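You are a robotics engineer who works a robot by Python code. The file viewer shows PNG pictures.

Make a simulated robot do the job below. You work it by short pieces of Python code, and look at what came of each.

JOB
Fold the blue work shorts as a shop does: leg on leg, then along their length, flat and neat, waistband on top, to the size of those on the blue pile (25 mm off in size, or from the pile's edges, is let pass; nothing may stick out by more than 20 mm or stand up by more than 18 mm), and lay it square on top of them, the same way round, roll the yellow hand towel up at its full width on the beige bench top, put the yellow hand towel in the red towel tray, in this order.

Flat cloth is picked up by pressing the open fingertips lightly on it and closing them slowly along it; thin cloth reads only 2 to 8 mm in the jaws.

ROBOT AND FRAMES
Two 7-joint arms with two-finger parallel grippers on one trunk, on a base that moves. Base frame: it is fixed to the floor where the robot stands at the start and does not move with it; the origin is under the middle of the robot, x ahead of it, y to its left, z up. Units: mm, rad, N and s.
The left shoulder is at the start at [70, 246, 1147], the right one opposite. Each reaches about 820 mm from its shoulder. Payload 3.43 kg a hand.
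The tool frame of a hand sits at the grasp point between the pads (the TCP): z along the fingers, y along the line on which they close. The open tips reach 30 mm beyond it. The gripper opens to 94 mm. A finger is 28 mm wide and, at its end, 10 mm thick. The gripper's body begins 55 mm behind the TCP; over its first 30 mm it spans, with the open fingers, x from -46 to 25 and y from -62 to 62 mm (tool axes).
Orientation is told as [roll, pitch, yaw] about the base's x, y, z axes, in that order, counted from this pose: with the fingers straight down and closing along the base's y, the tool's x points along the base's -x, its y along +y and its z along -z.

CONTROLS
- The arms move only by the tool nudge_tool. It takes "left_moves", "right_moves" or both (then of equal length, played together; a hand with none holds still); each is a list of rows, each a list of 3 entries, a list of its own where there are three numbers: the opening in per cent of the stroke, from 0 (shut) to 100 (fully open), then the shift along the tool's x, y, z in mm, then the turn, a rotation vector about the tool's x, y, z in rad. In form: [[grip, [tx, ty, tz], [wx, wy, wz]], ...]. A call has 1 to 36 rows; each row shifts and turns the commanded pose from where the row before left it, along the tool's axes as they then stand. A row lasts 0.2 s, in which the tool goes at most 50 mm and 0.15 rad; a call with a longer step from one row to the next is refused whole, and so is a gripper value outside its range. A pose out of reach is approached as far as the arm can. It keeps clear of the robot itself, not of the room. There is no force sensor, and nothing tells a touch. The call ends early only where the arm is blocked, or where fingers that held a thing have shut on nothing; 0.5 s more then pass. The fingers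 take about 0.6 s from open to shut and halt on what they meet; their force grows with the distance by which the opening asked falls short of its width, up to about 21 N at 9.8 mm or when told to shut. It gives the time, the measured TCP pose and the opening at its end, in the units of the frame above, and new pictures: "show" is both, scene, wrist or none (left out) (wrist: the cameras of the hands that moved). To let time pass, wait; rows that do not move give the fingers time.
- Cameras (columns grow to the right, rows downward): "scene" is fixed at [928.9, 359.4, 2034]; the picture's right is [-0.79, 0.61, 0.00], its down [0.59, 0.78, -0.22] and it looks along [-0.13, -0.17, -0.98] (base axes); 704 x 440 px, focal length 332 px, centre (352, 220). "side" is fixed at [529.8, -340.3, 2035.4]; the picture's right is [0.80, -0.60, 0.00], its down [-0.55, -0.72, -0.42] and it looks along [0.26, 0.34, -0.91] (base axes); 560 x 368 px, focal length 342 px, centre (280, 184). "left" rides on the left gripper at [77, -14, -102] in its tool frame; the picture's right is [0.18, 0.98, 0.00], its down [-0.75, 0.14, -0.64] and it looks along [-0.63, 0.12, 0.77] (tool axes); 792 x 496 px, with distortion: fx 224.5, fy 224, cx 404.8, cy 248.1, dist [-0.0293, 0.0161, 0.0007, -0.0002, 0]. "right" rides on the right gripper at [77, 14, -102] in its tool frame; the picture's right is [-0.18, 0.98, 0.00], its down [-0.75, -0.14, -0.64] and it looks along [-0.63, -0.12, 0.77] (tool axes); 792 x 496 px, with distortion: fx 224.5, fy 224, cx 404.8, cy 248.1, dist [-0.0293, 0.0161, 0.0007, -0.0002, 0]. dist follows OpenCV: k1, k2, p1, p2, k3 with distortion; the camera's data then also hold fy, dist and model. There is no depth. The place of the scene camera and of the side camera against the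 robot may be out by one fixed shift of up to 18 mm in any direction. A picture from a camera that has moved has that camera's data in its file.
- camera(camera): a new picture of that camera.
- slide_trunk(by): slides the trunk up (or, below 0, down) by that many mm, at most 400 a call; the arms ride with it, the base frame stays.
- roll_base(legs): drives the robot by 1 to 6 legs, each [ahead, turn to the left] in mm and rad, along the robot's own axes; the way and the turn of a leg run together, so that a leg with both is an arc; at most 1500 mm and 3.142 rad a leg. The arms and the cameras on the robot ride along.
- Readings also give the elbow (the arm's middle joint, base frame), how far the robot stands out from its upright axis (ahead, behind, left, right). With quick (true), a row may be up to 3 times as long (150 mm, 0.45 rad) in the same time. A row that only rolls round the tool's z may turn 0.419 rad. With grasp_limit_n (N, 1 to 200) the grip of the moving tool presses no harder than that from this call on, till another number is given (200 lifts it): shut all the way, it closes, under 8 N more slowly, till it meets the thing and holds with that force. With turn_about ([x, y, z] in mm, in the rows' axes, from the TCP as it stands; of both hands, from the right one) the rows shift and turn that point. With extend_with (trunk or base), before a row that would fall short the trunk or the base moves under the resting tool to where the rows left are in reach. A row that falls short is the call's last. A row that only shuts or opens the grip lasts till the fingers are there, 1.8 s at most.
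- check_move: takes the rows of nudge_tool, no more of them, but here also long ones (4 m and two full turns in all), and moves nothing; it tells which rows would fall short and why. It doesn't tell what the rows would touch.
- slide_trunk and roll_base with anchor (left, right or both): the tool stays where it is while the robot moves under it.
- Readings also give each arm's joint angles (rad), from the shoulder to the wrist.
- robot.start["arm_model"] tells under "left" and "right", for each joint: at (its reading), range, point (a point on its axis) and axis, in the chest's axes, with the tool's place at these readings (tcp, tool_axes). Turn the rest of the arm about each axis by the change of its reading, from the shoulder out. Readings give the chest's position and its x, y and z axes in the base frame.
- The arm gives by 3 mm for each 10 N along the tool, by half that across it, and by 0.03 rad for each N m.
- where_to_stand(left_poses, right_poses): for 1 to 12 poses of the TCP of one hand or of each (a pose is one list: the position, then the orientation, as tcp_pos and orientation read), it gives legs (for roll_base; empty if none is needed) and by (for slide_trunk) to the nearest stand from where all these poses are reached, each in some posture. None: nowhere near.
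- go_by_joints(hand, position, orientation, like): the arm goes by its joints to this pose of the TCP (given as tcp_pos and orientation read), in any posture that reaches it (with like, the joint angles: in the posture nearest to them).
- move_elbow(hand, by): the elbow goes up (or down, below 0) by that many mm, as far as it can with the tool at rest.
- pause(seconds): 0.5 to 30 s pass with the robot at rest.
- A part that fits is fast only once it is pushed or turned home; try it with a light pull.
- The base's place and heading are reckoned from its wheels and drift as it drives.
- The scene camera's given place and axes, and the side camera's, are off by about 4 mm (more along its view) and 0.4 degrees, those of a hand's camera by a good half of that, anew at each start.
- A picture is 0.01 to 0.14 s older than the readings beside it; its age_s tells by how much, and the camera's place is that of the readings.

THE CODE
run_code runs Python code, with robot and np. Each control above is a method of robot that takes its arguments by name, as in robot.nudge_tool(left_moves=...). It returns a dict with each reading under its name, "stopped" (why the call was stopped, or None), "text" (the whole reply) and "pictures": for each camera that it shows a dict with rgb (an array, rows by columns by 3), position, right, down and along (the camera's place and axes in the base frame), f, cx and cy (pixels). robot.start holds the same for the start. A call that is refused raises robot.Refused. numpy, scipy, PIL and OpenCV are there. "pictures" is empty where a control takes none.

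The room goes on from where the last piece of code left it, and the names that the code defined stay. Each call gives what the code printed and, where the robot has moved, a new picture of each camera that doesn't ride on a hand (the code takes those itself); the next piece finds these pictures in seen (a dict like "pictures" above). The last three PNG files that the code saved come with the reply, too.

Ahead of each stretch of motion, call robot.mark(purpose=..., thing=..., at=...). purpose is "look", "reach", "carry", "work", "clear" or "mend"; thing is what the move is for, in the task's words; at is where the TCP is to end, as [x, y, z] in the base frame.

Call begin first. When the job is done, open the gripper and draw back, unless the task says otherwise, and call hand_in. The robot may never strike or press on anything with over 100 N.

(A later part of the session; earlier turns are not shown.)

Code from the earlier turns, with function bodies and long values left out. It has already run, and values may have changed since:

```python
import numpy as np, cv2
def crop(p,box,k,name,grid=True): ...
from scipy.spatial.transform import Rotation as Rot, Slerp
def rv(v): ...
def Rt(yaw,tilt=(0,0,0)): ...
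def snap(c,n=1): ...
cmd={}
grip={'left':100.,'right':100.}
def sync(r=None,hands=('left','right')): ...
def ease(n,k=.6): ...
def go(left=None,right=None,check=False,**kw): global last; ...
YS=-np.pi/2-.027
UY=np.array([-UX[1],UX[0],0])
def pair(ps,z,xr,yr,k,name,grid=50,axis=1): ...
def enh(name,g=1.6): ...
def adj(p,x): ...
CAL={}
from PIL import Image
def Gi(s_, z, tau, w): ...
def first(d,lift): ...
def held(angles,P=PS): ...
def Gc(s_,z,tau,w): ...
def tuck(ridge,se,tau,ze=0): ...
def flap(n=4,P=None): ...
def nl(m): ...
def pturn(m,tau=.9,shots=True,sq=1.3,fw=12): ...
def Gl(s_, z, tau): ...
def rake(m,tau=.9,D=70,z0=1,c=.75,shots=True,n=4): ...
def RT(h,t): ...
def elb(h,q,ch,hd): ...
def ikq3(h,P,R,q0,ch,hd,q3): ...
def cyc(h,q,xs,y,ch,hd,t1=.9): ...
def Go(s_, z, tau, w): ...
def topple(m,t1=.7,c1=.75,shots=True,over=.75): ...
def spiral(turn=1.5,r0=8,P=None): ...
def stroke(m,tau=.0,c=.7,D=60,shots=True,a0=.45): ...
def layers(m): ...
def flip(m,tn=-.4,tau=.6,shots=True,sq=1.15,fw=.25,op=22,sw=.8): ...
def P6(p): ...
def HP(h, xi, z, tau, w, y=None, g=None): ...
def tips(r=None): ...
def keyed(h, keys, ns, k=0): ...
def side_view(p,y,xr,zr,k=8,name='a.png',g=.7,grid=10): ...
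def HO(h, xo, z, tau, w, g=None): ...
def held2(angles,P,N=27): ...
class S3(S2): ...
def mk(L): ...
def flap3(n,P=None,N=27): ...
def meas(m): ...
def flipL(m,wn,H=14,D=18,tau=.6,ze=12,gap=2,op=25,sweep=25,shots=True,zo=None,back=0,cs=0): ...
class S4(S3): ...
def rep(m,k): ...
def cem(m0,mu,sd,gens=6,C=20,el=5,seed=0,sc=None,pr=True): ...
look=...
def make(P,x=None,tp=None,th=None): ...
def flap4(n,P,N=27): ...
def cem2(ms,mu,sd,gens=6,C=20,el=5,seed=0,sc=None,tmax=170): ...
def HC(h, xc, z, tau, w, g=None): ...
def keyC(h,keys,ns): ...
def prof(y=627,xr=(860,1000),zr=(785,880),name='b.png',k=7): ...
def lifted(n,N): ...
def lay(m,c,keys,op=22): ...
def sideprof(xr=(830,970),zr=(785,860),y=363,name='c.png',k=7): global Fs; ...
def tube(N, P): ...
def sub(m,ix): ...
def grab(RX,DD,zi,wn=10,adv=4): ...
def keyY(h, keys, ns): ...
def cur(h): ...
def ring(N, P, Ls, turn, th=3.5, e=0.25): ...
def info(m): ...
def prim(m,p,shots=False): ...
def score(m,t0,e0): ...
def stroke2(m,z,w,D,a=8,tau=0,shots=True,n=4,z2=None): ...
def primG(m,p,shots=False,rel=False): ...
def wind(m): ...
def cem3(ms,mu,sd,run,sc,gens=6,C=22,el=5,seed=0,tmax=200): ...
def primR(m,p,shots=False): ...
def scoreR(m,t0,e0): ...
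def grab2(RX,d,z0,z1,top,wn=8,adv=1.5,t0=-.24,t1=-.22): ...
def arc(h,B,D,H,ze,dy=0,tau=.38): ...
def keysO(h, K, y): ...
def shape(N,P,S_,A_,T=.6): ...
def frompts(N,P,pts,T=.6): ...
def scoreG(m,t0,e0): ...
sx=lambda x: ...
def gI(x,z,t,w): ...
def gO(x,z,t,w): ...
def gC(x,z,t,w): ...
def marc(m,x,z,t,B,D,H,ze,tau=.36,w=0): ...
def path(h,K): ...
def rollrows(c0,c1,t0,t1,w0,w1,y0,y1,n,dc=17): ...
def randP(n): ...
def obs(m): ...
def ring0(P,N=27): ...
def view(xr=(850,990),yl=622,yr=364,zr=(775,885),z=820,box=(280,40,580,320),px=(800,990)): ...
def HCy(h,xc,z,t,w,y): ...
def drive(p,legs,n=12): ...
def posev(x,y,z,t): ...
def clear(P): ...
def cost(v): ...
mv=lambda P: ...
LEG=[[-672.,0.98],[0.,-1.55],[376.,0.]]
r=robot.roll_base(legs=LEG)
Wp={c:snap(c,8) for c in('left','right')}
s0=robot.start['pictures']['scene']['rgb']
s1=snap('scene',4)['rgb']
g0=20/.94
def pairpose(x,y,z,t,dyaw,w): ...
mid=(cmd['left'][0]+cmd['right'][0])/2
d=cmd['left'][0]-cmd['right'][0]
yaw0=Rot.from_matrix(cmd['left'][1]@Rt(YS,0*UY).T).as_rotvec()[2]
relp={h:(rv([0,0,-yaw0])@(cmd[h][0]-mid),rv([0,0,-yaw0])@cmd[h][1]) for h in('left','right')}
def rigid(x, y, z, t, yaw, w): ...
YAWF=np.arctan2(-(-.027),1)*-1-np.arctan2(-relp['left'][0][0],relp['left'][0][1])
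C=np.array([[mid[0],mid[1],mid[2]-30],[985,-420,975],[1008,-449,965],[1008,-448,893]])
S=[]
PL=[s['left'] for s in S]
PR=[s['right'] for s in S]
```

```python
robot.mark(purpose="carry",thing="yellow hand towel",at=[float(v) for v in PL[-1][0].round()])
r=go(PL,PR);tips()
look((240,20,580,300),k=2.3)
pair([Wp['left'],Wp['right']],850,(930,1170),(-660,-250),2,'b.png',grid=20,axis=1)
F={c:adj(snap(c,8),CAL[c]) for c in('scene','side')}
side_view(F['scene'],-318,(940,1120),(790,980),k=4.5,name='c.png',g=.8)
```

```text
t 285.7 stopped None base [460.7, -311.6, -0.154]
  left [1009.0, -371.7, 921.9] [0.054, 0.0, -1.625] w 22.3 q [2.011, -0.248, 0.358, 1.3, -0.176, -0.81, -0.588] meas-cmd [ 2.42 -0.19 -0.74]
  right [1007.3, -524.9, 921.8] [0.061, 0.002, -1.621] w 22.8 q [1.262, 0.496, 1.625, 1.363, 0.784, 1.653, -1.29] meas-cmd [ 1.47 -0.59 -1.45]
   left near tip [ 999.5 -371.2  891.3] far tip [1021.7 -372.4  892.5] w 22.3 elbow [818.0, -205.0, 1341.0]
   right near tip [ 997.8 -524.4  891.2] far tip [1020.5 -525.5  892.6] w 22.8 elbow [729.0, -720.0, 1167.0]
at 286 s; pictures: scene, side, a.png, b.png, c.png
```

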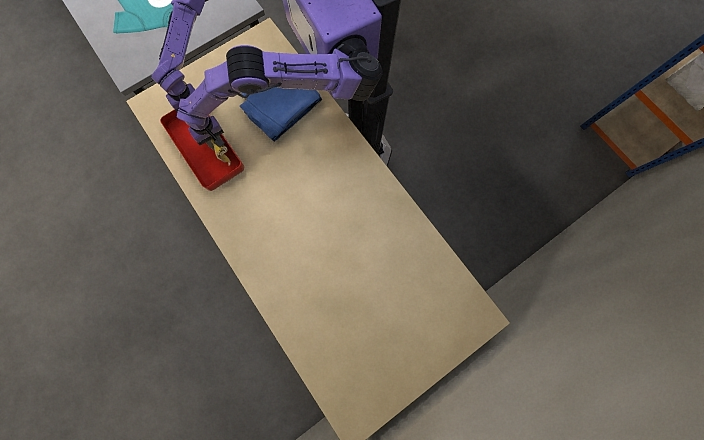

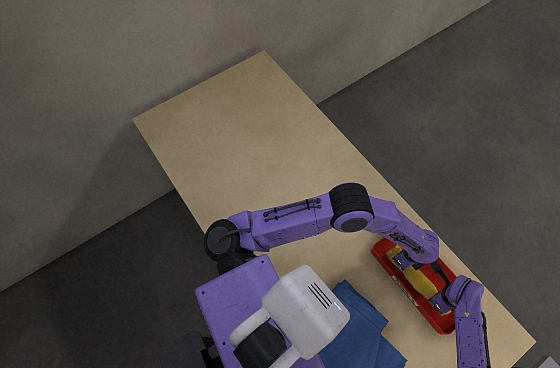

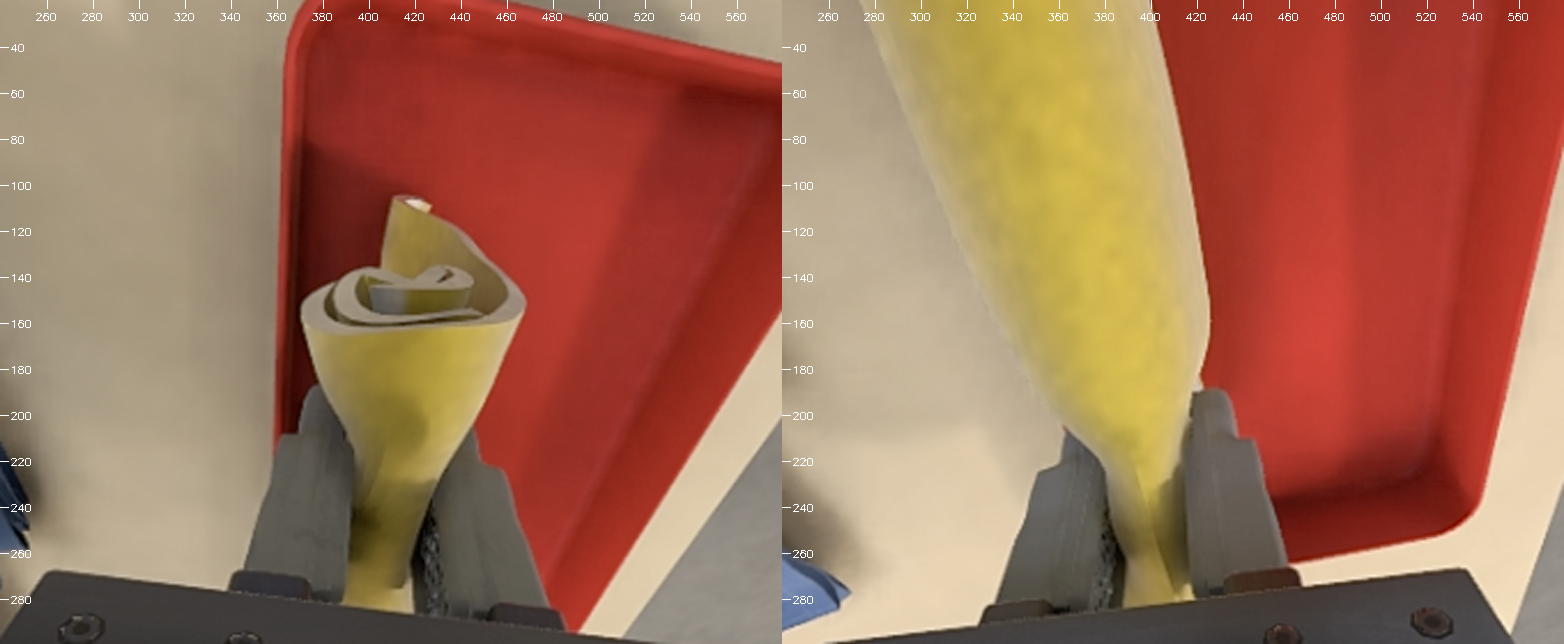

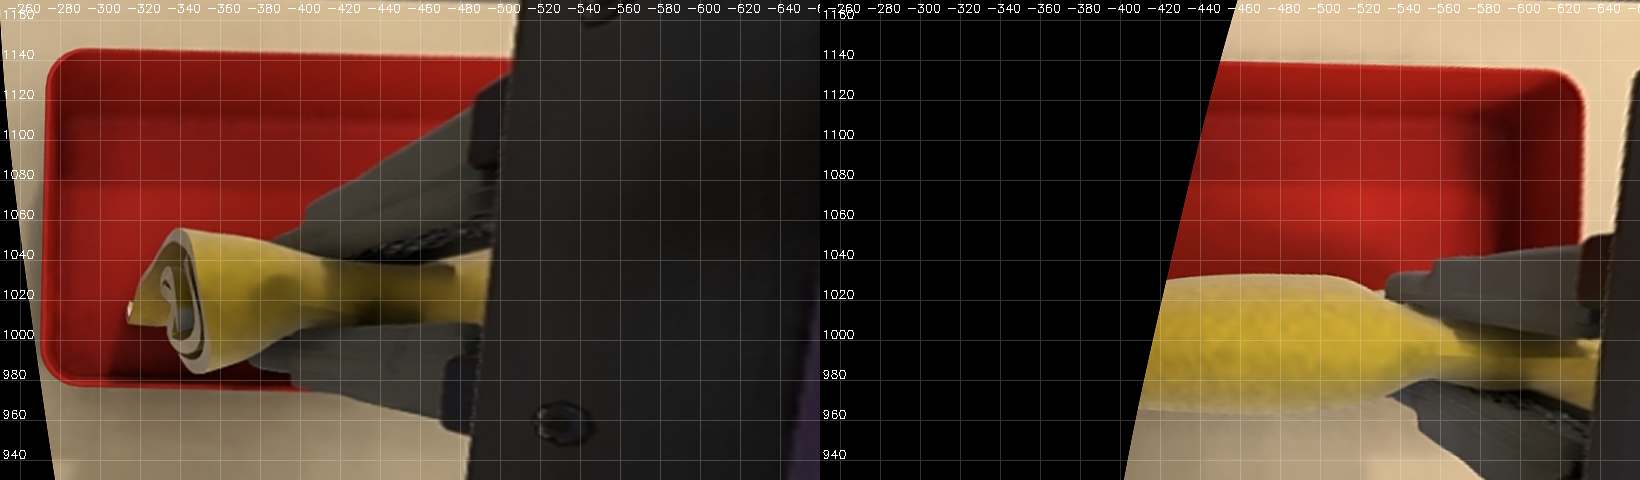

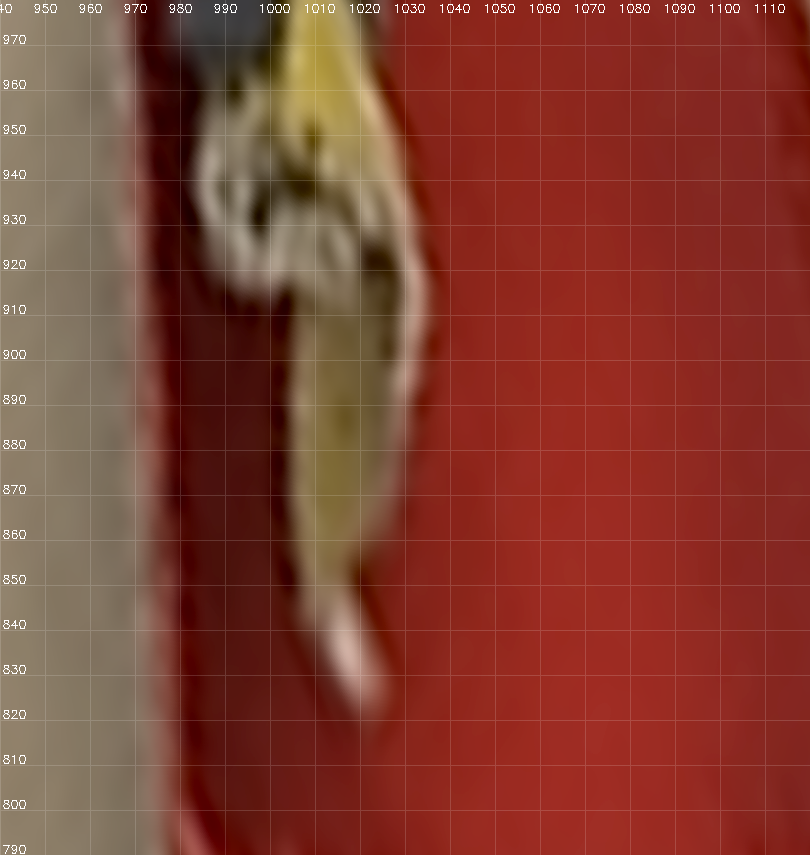

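```python
p=snap('left',20);crop(p,(360,85,480,185),8,'a.png')
im=np.array(Image.open('a.png'))/255.;Image.fromarray(np.uint8(255*np.clip(im*1.2,0,1)**.75)).save('a.png')
F={c:adj(snap(c,24),CAL[c]) for c in('scene','side')}
a=side_view(F['scene'],-318,(960,1070),(790,980),k=4.5,name=None,g=.8)
b=side_view(p,-320,(960,1070),(790,980),k=4.5,name=None,g=.8)
c=side_view(F['side'],-590,(960,1070),(790,980),k=4.5,name=None,g=.8)
Image.fromarray(np.hstack([a,b,c])).save('b.png')
crop(F['side'],(385,235,475,345),8,'c.png');enh('c.png',1.5)
```

```text
at 286 s; pictures: a.png, b.png, c.png
```

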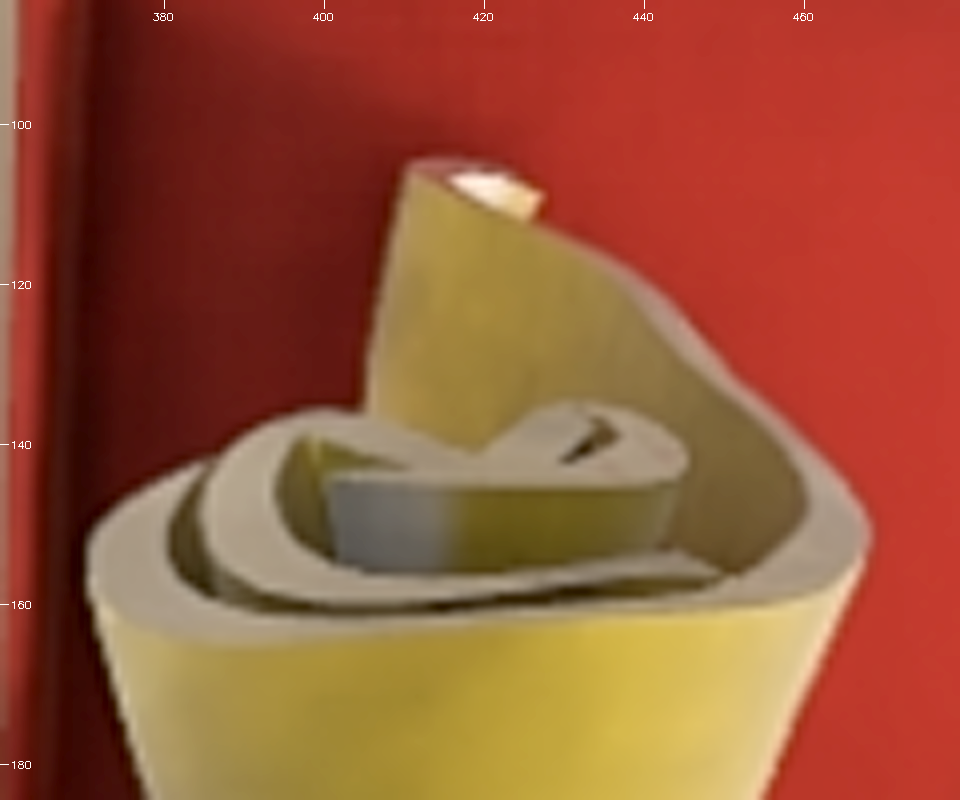

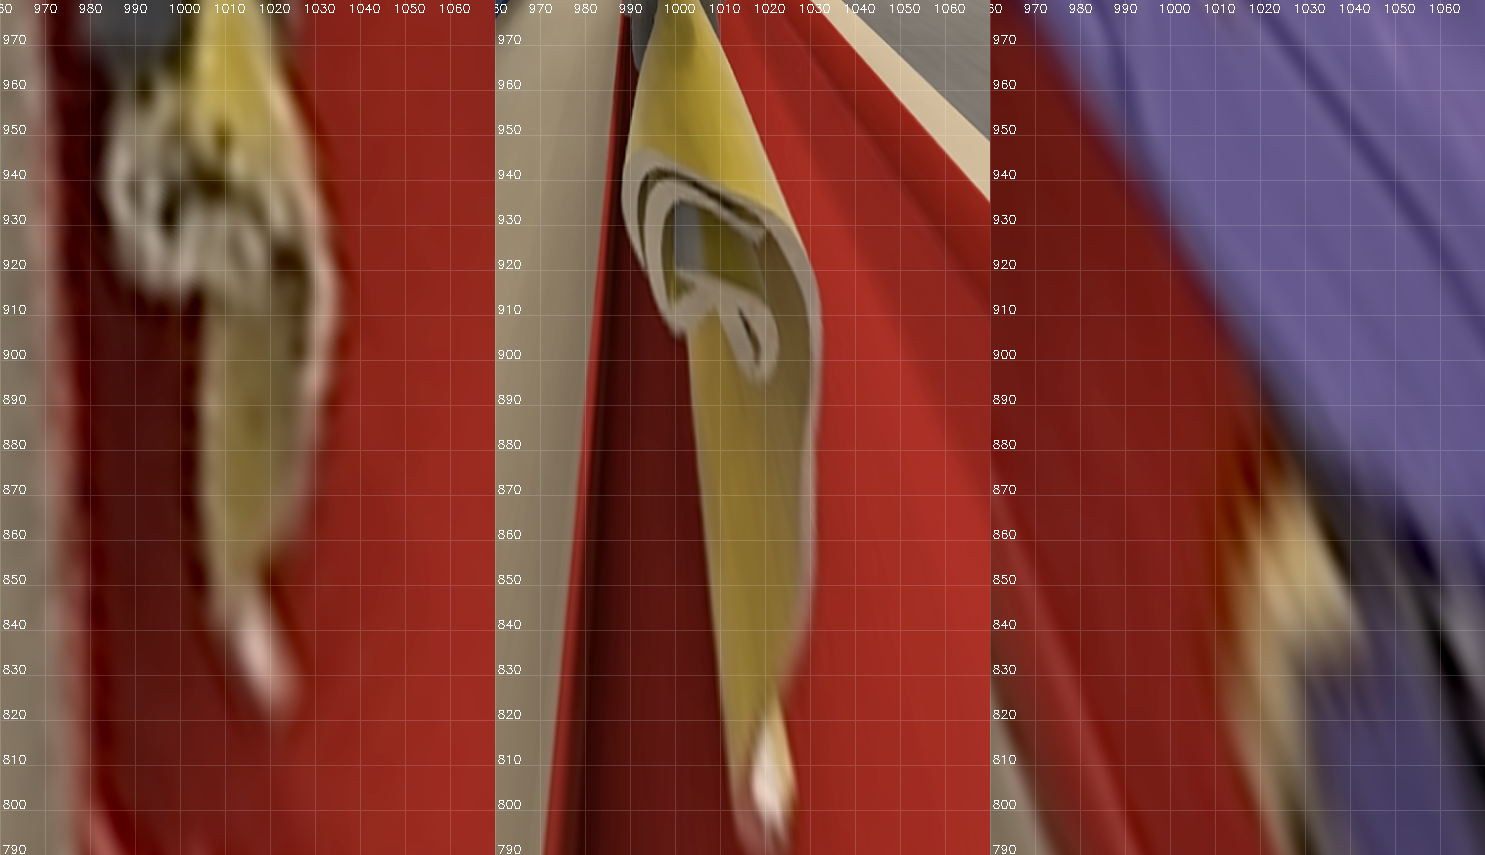

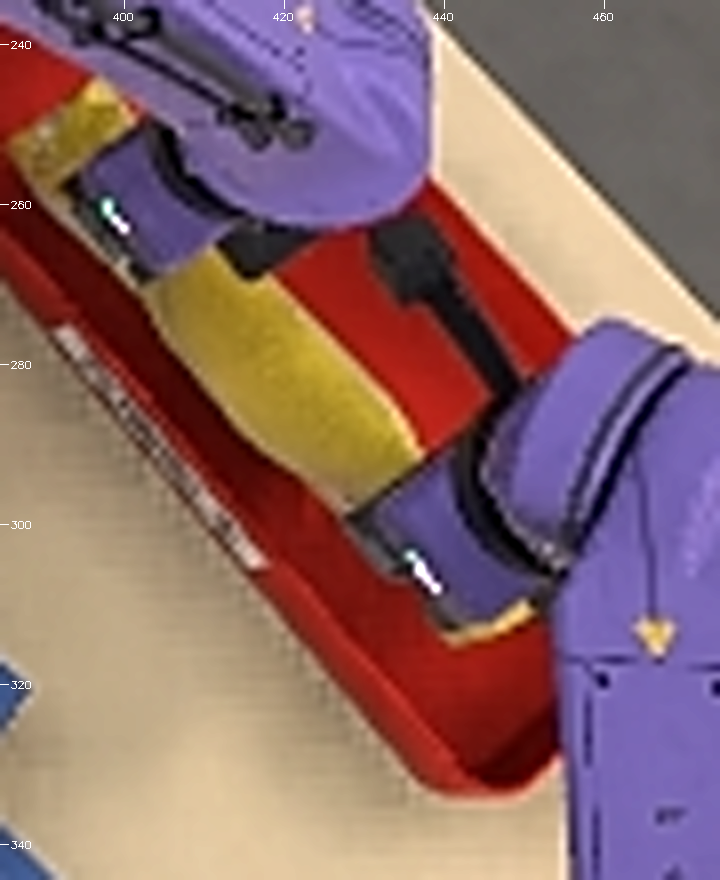

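```python
K=[(1021,883,.05),(1034,872,.04),(1047,859,.04),(1059,844,.05),(1069,829,.08),(1076,817,.13),(1075,813.5,.2)]
S=[rigid(x,-449.5,z,t,YAWF*(.5+.5*min(1,i/3)),20) for i,(x,z,t) in enumerate(K)]
PL=[s['left'] for s in S];PR=[s['right'] for s in S]
c_=go(PL,PR,check=True)
if 'every row is in reach' in c_['text']:
    robot.mark(purpose="carry",thing="yellow hand towel",at=[float(v) for v in PL[-1][0].round()])
    r=go(PL,PR);tips()
    look((240,20,580,300),k=2.3)
    pair([Wp['left'],Wp['right']],825,(960,1170),(-660,-250),2,'b.png',grid=20,axis=1)
    F={c:adj(snap(c,16),CAL[c]) for c in('scene','side')}
    a=side_view(F['scene'],-326,(1000,1130),(785,900),k=6,name=None,g=.8);b=side_view(Wp['left'],-321,(1000,1130),(785,900),k=6,name=None,g=.8)
    Image.fromarray(np.hstack([a,b])).save('c.png')
```

```text
left_moves 7 max step 19.4 0.07
right_moves 7 max step 18.7 0.07
every row is in reach
t 288.1 stopped None base [460.7, -311.6, -0.154]
  left [1072.5, -372.4, 843.3] [0.204, 0.0, -1.641] w 22.6 q [1.669, -0.283, 0.251, 0.904, -0.328, -0.733, -0.609] meas-cmd [1.3  0.31 1.17]
  right [1068.2, -524.6, 843.4] [0.201, 0.0, -1.641] w 23.0 q [1.143, 0.283, 1.637, 0.951, 0.761, 1.333, -1.292] meas-cmd [ 1.29  0.84 -0.27]
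   left near tip [1067.5 -372.1  811.6] far tip [1089.6 -373.6  816.2] w 22.6 elbow [830.0, -213.0, 1245.0]
   right near tip [1062.9 -524.2  811.7] far tip [1085.4 -525.8  816.3] w 23.0 elbow [743.0, -662.0, 1130.0]
at 288 s; pictures: scene, side, a.png, b.png, c.png
```

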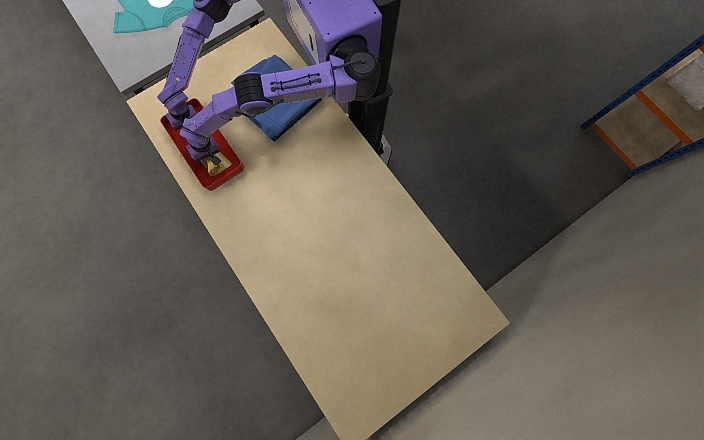

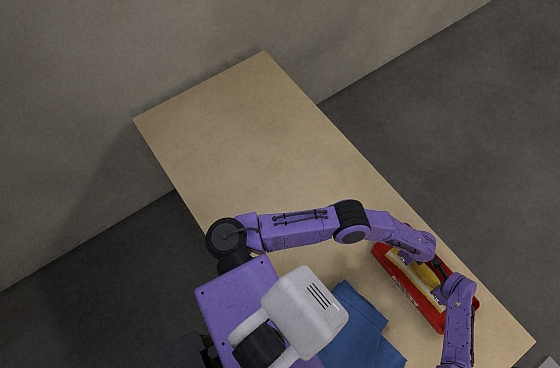

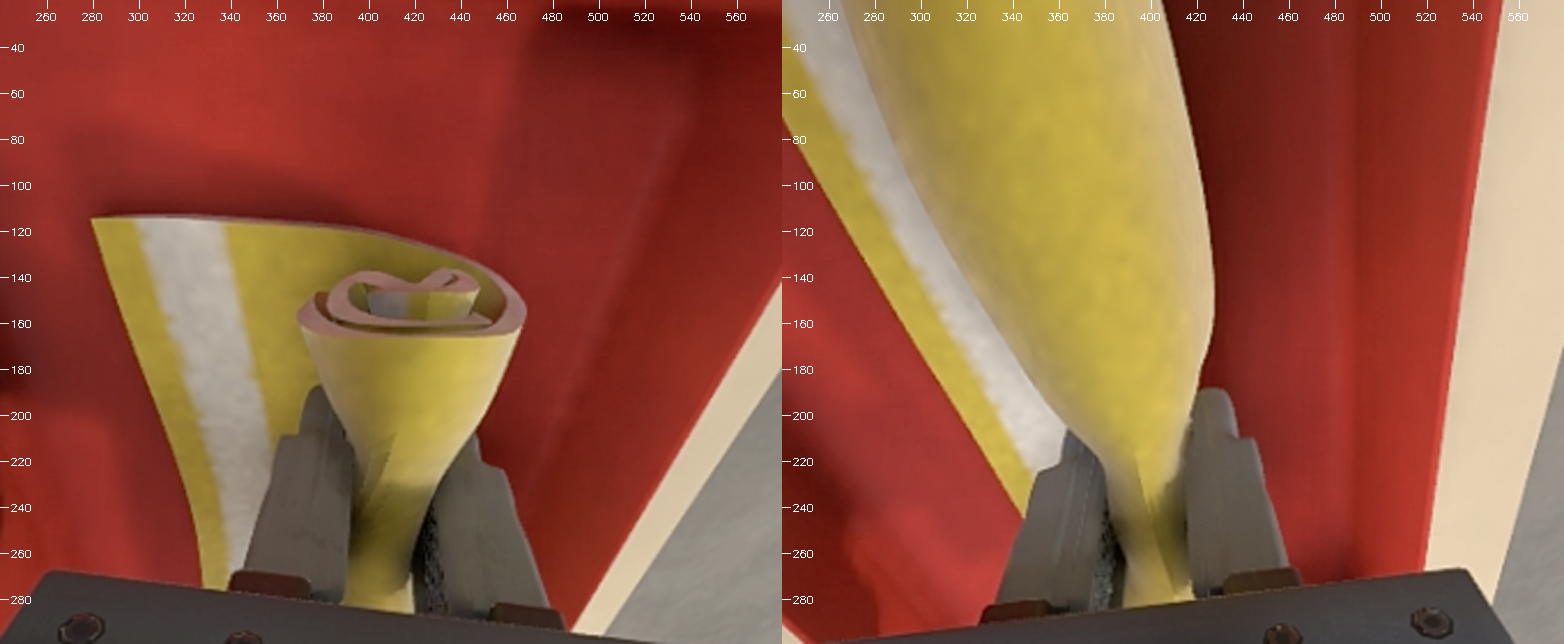

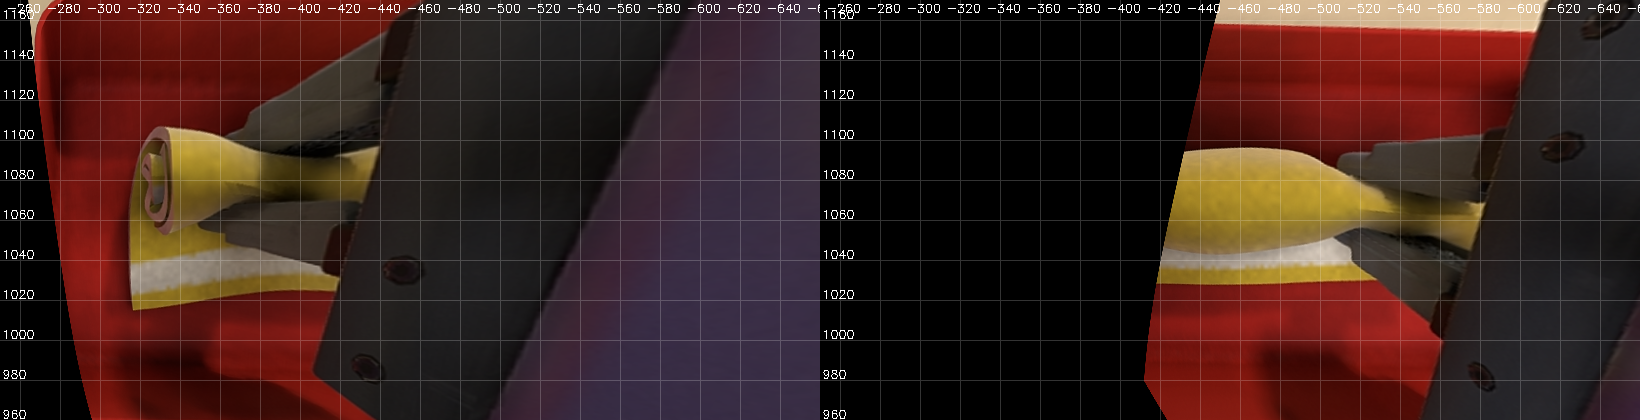

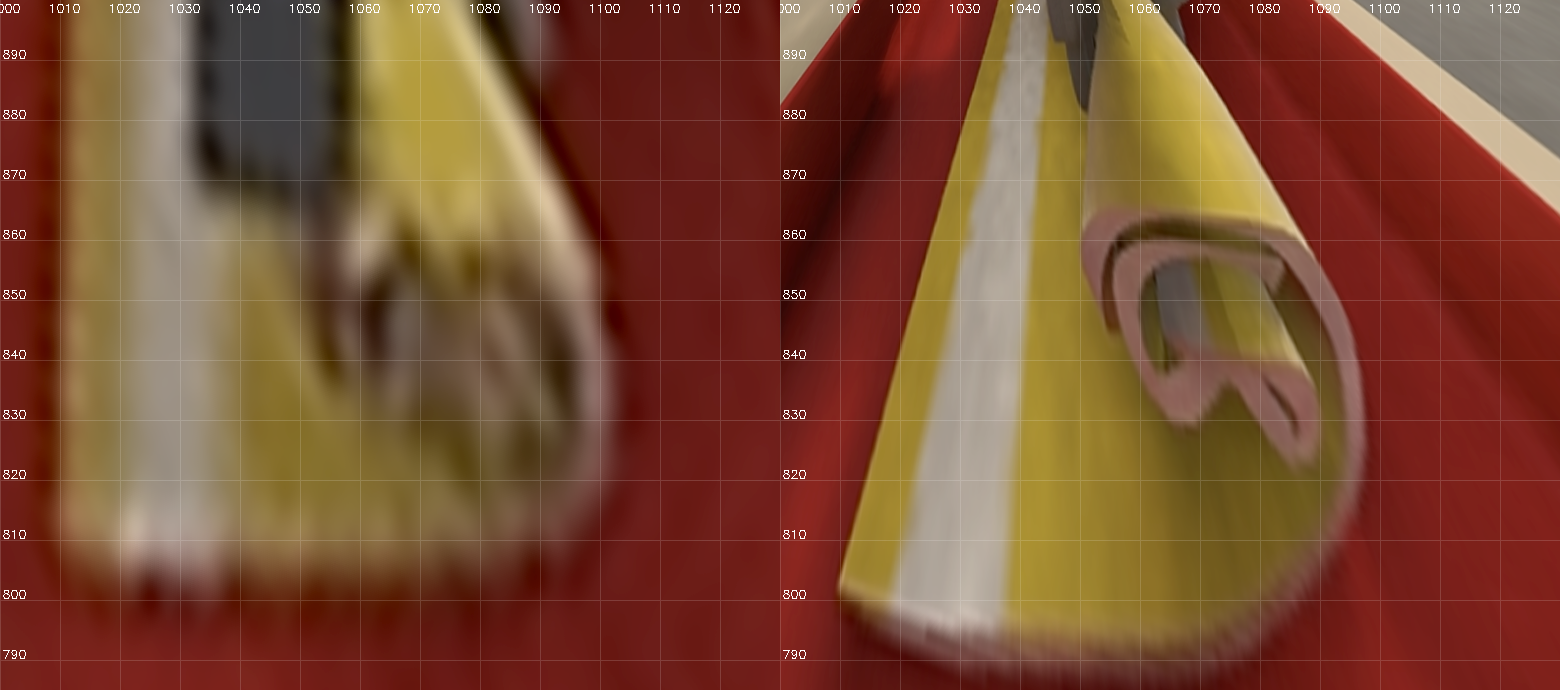

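```python
print(YAWF)
tips()
```

```text
-0.04441169654808174
   left near tip [1067.5 -372.1  811.6] far tip [1089.6 -373.6  816.2] w 22.6 elbow [830.0, -213.0, 1245.0]
   right near tip [1062.9 -524.2  811.7] far tip [1085.4 -525.8  816.3] w 23.0 elbow [743.0, -662.0, 1130.0]
at 288 s; pictures: none, as the robot has not moved
```

```python
look((150,0,650,400),2)
F={c:adj(snap(c,8),CAL[c]) for c in('scene','side')}
side_view(F['scene'],-326,(980,1150),(785,920),5,'b.png')
S=[rigid(x,-449.5,z,t,YAWF,w) for x,z,t,w in[(1074.5,813.8,.2,25),(1074,814.2,.2,31),(1073,814.8,.195,38),(1072,815.6,.19,46),(1071,816.5,.18,54),(1070,817.5,.17,62),(1069.5,818.5,.16,70),(1069,820,.15,77)]]
PL=[s['left'] for s in S];PR=[s['right'] for s in S]
go(PL,PR,check=True)
```

```text
left_moves 8 max step 1.6 0.01
right_moves 8 max step 1.5 0.01
every row is in reach
at 288 s; pictures: scene, side, a.png, b.png
```

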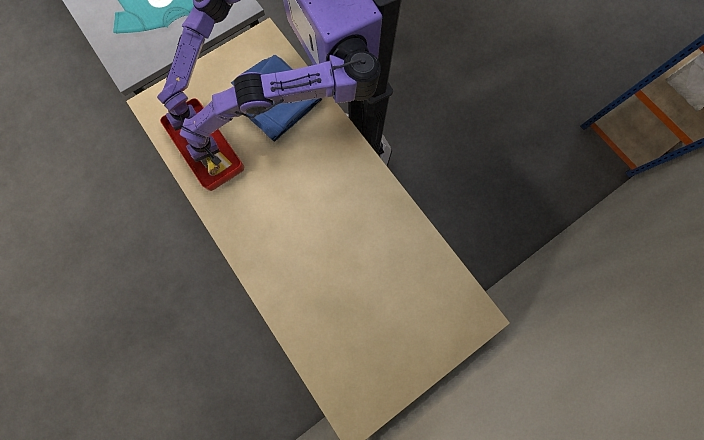

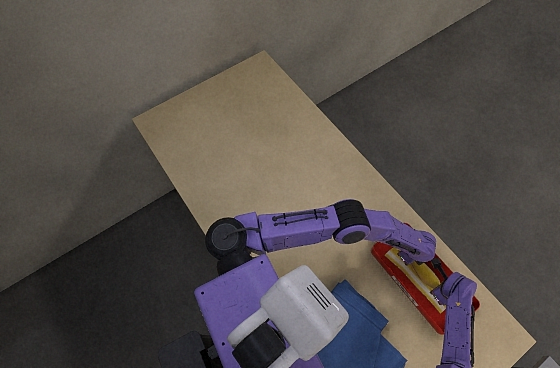

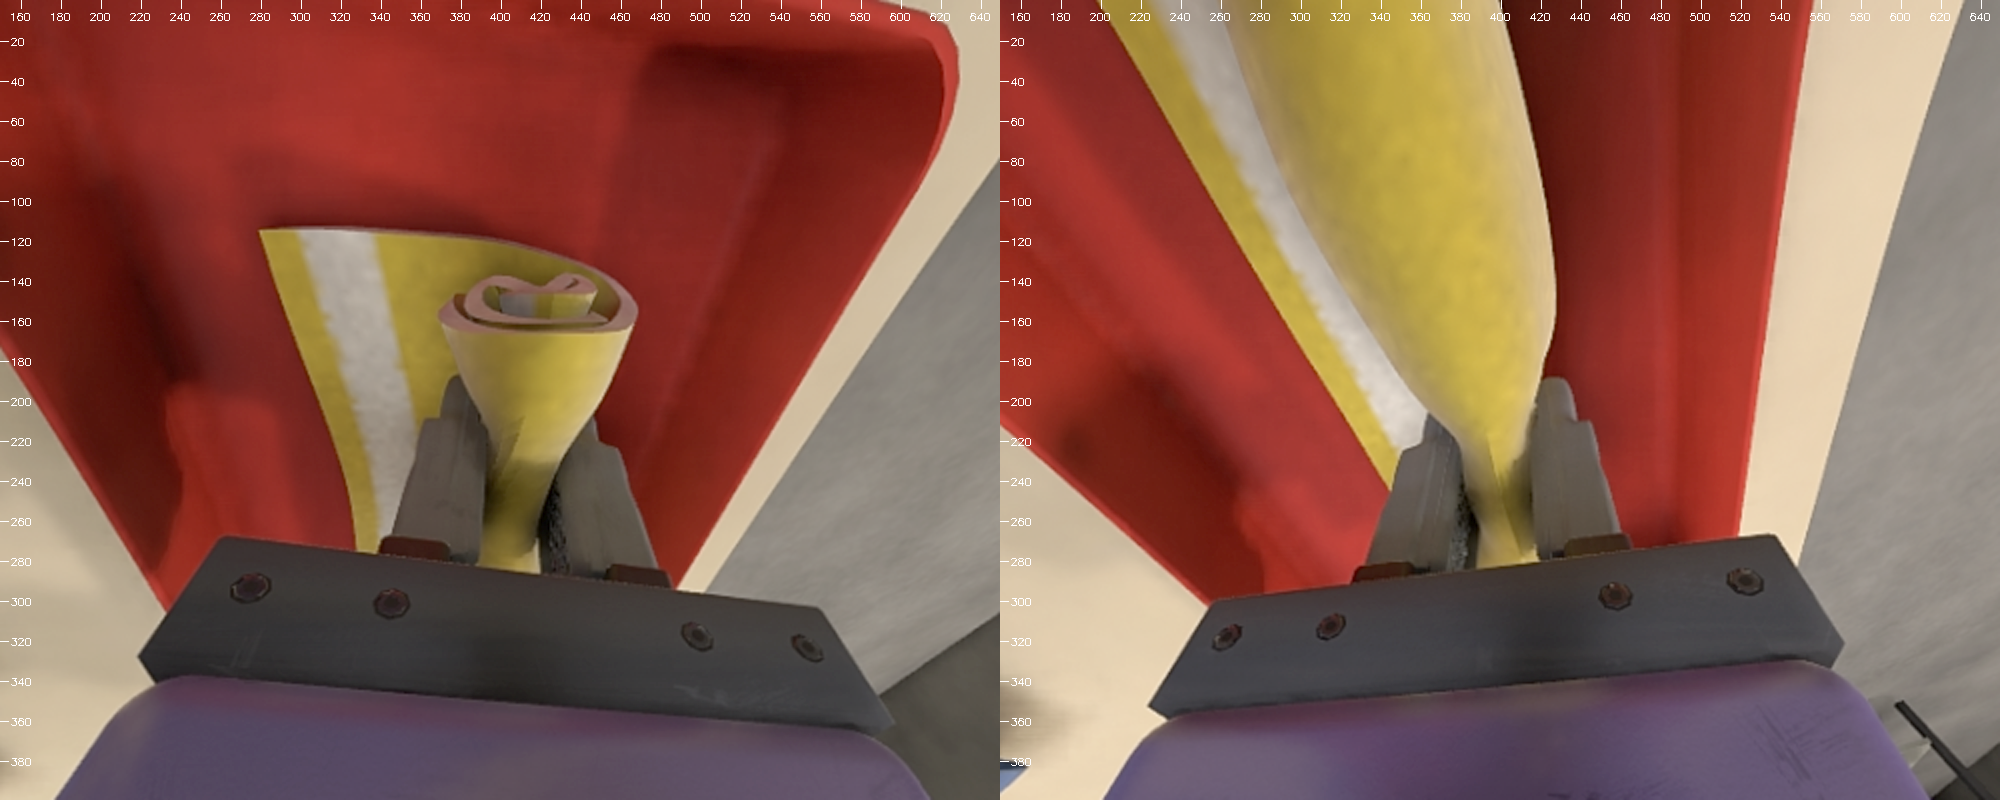

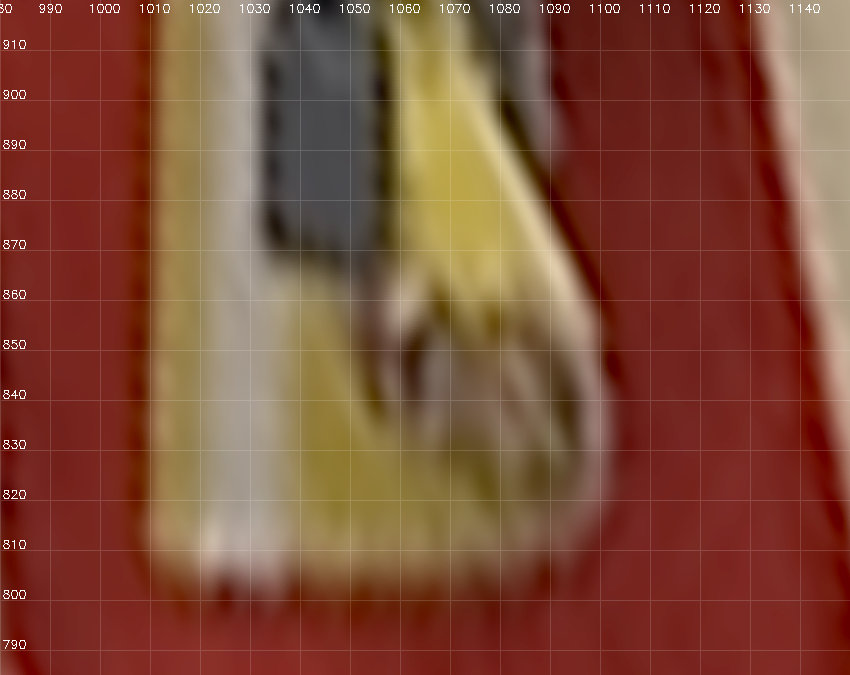

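```python
robot.mark(purpose="clear",thing="yellow hand towel",at=[1069,-449.5,850])
S=[rigid(x,-449.5,z,t,YAWF,w) for x,z,t,w in[(1074,813.8,.205,25),(1072.5,814.2,.21,31),(1071,814.8,.21,38),(1069.5,815.6,.205,46),(1068,816.5,.195,54),(1067,817.5,.18,62)]]
PL=[s['left'] for s in S];PR=[s['right'] for s in S]
go(PL,PR);tips()
look((150,0,650,400),2)
F={c:adj(snap(c,8),CAL[c]) for c in('scene','side')}
side_view(F['scene'],-326,(980,1150),(785,920),5,'b.png')
```

```text
t 289.7 stopped None base [460.7, -311.6, -0.154]
  left [1065.4, -372.4, 844.9] [0.178, 0.003, -1.642] w 61.9 q [1.686, -0.278, 0.264, 0.934, -0.318, -0.749, -0.607] meas-cmd [ 1.62  0.35 -1.41]
  right [1061.0, -525.0, 846.6] [0.178, 0.004, -1.641] w 62.2 q [1.152, 0.307, 1.63, 0.995, 0.77, 1.363, -1.288] meas-cmd [ 1.49  0.49 -1.12]
   left near tip [1040.3 -370.5  809.9] far tip [1101.1 -374.9  820.9] w 61.9 elbow [831.0, -213.0, 1250.0]
   right near tip [1035.8 -523.1  811.6] far tip [1096.8 -527.4  822.6] w 62.2 elbow [741.0, -669.0, 1132.0]
at 290 s; pictures: scene, side, a.png, b.png
```

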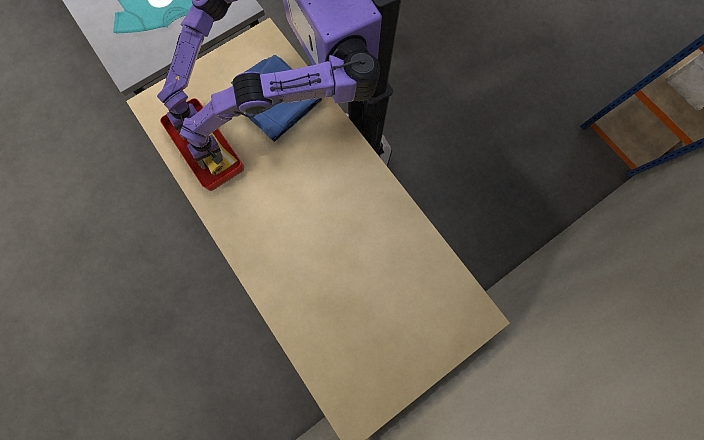

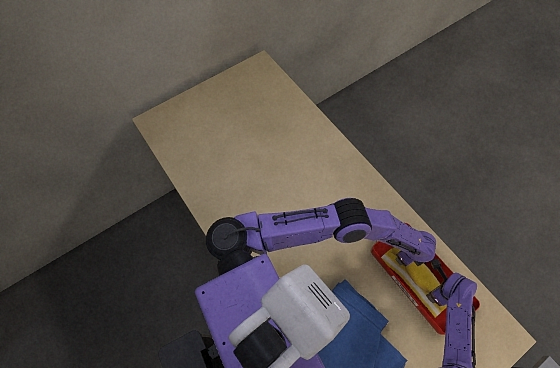

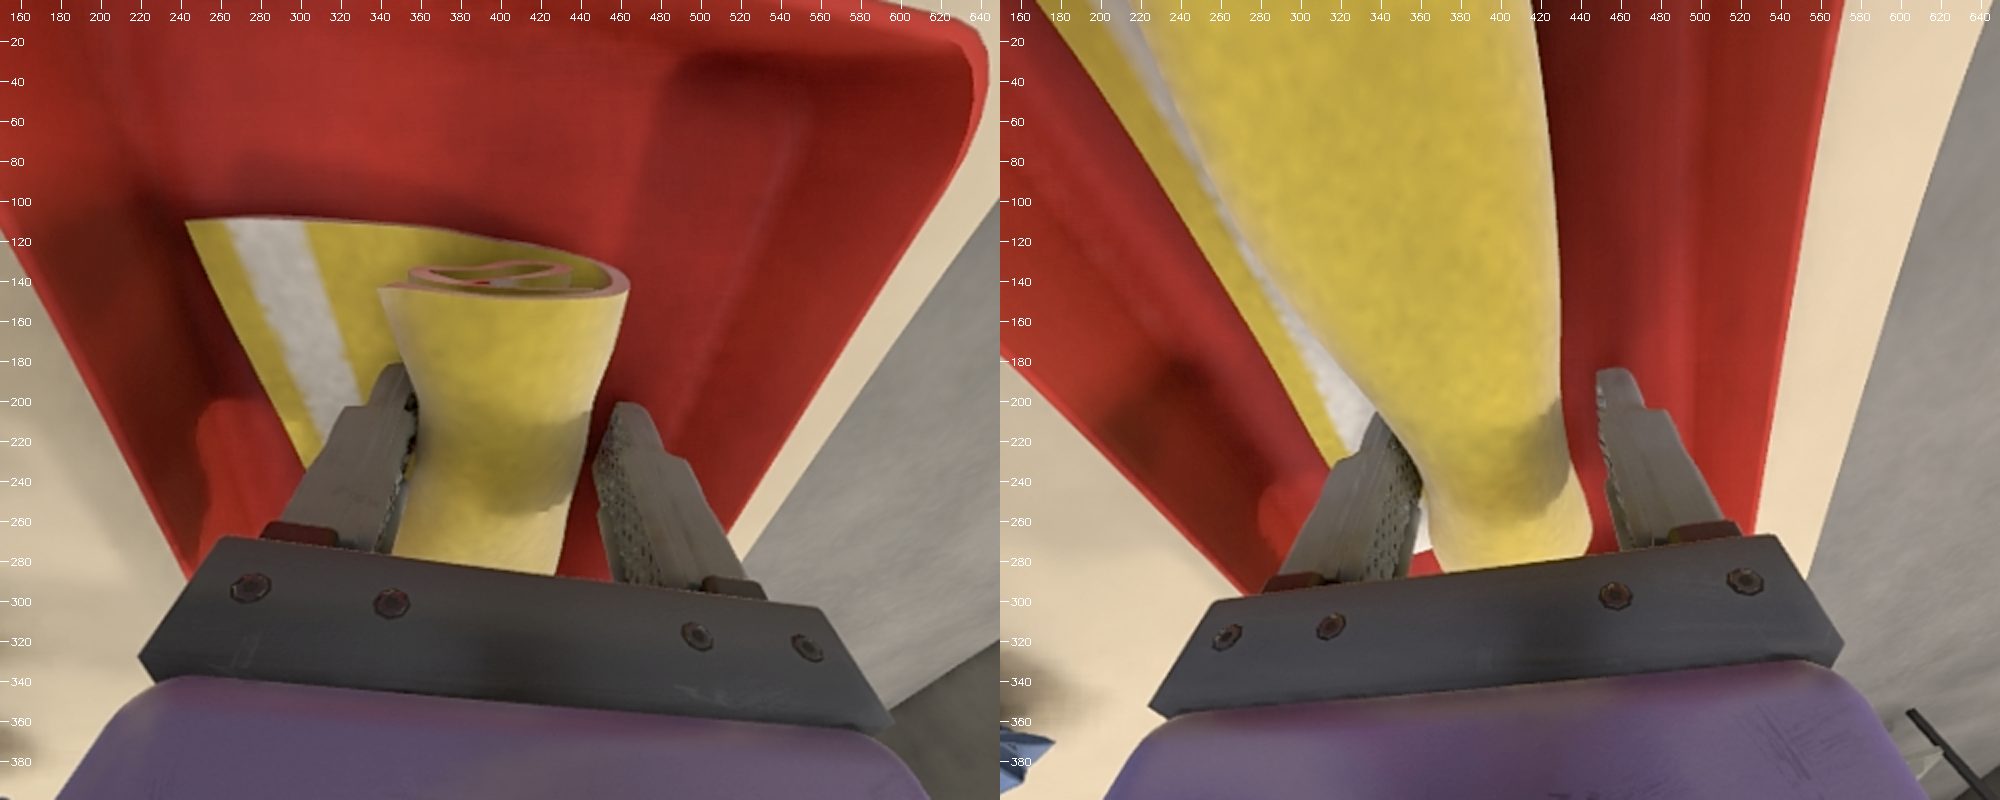

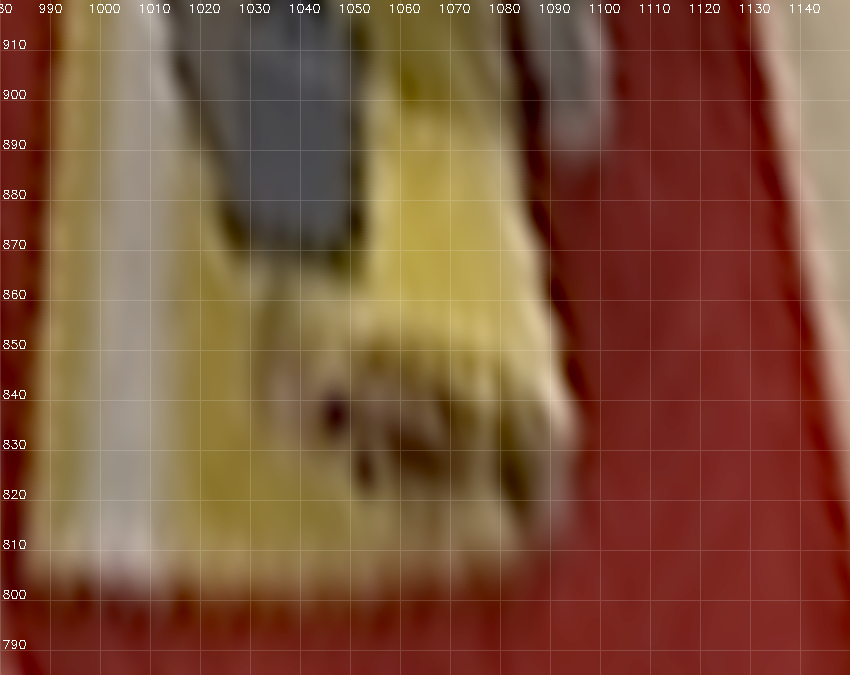

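```python
pair([Wp['left'],Wp['right']],807,(950,1160),(-650,-250),2.4,'a.png')
pair([F['side'],F['scene']],807,(950,1160),(-650,-250),2.4,'b.png')
```

```text
at 290 s; pictures: a.png, b.png
```

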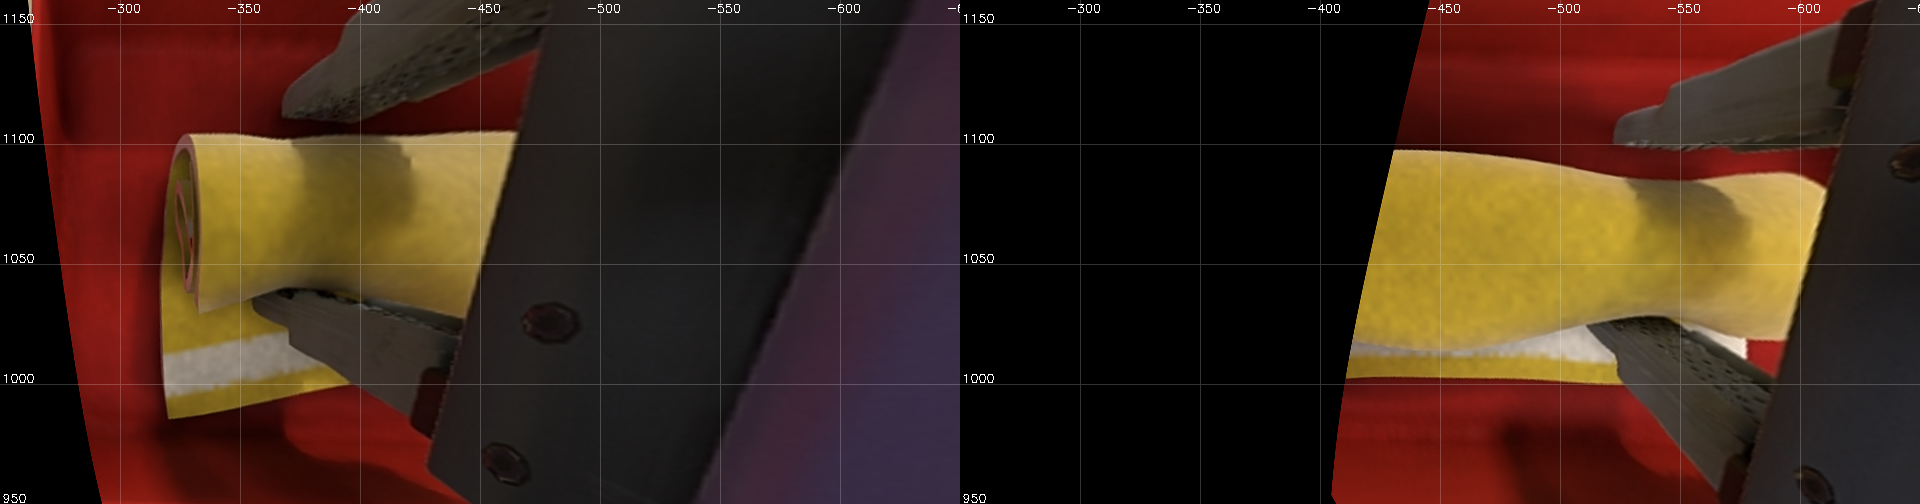

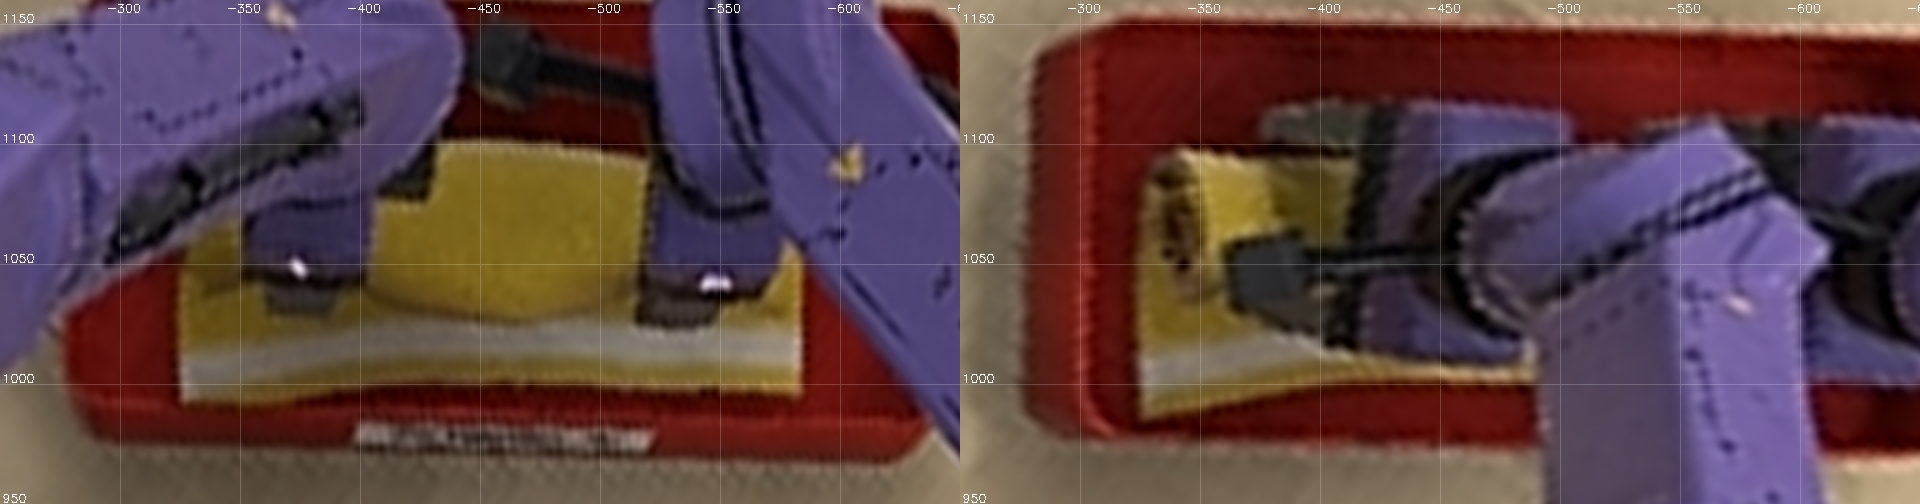

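```python
S=[rigid(x,-449.5,z,t,YAWF,w) for x,z,t,w in[(1066.5,821.5,.16,62),(1063.5,824,.15,65),(1059,825.5,.14,68),(1054,827,.135,71),(1049.5,828.5,.13,71)]]
PL=[s['left'] for s in S];PR=[s['right'] for s in S]
r=go(PL,PR,check=True)
go(PL,PR);tips()
look((150,0,650,400),2)
F={c:adj(snap(c,8),CAL[c]) for c in('scene','side')}
side_view(F['scene'],-326,(970,1150),(785,920),5,'b.png')
pair([Wp['left'],Wp['right']],807,(950,1160),(-650,-250),2.4,'c.png')
```

```text
left_moves 5 max step 5.1 0.02
right_moves 5 max step 5.1 0.02
every row is in reach
t 291.6 stopped None base [460.7, -311.6, -0.154]
  left [1049.5, -373.2, 856.6] [0.133, 0.0, -1.642] w 71.0 q [1.749, -0.267, 0.295, 1.018, -0.291, -0.77, -0.606] meas-cmd [ 1.78 -0.35 -1.11]
  right [1045.1, -525.6, 857.6] [0.126, -0.002, -1.639] w 71.5 q [1.178, 0.347, 1.609, 1.073, 0.789, 1.442, -1.295] meas-cmd [ 1.58 -0.01 -1.19]
   left near tip [1018.4 -371.   822.2] far tip [1088.6 -376.   831.6] w 71.0 elbow [831.0, -210.0, 1268.0]
   right near tip [1013.5 -523.5  823.3] far tip [1084.2 -528.3  832.3] w 71.5 elbow [740.0, -681.0, 1140.0]
at 292 s; pictures: scene, side, a.png, b.png, c.png
```

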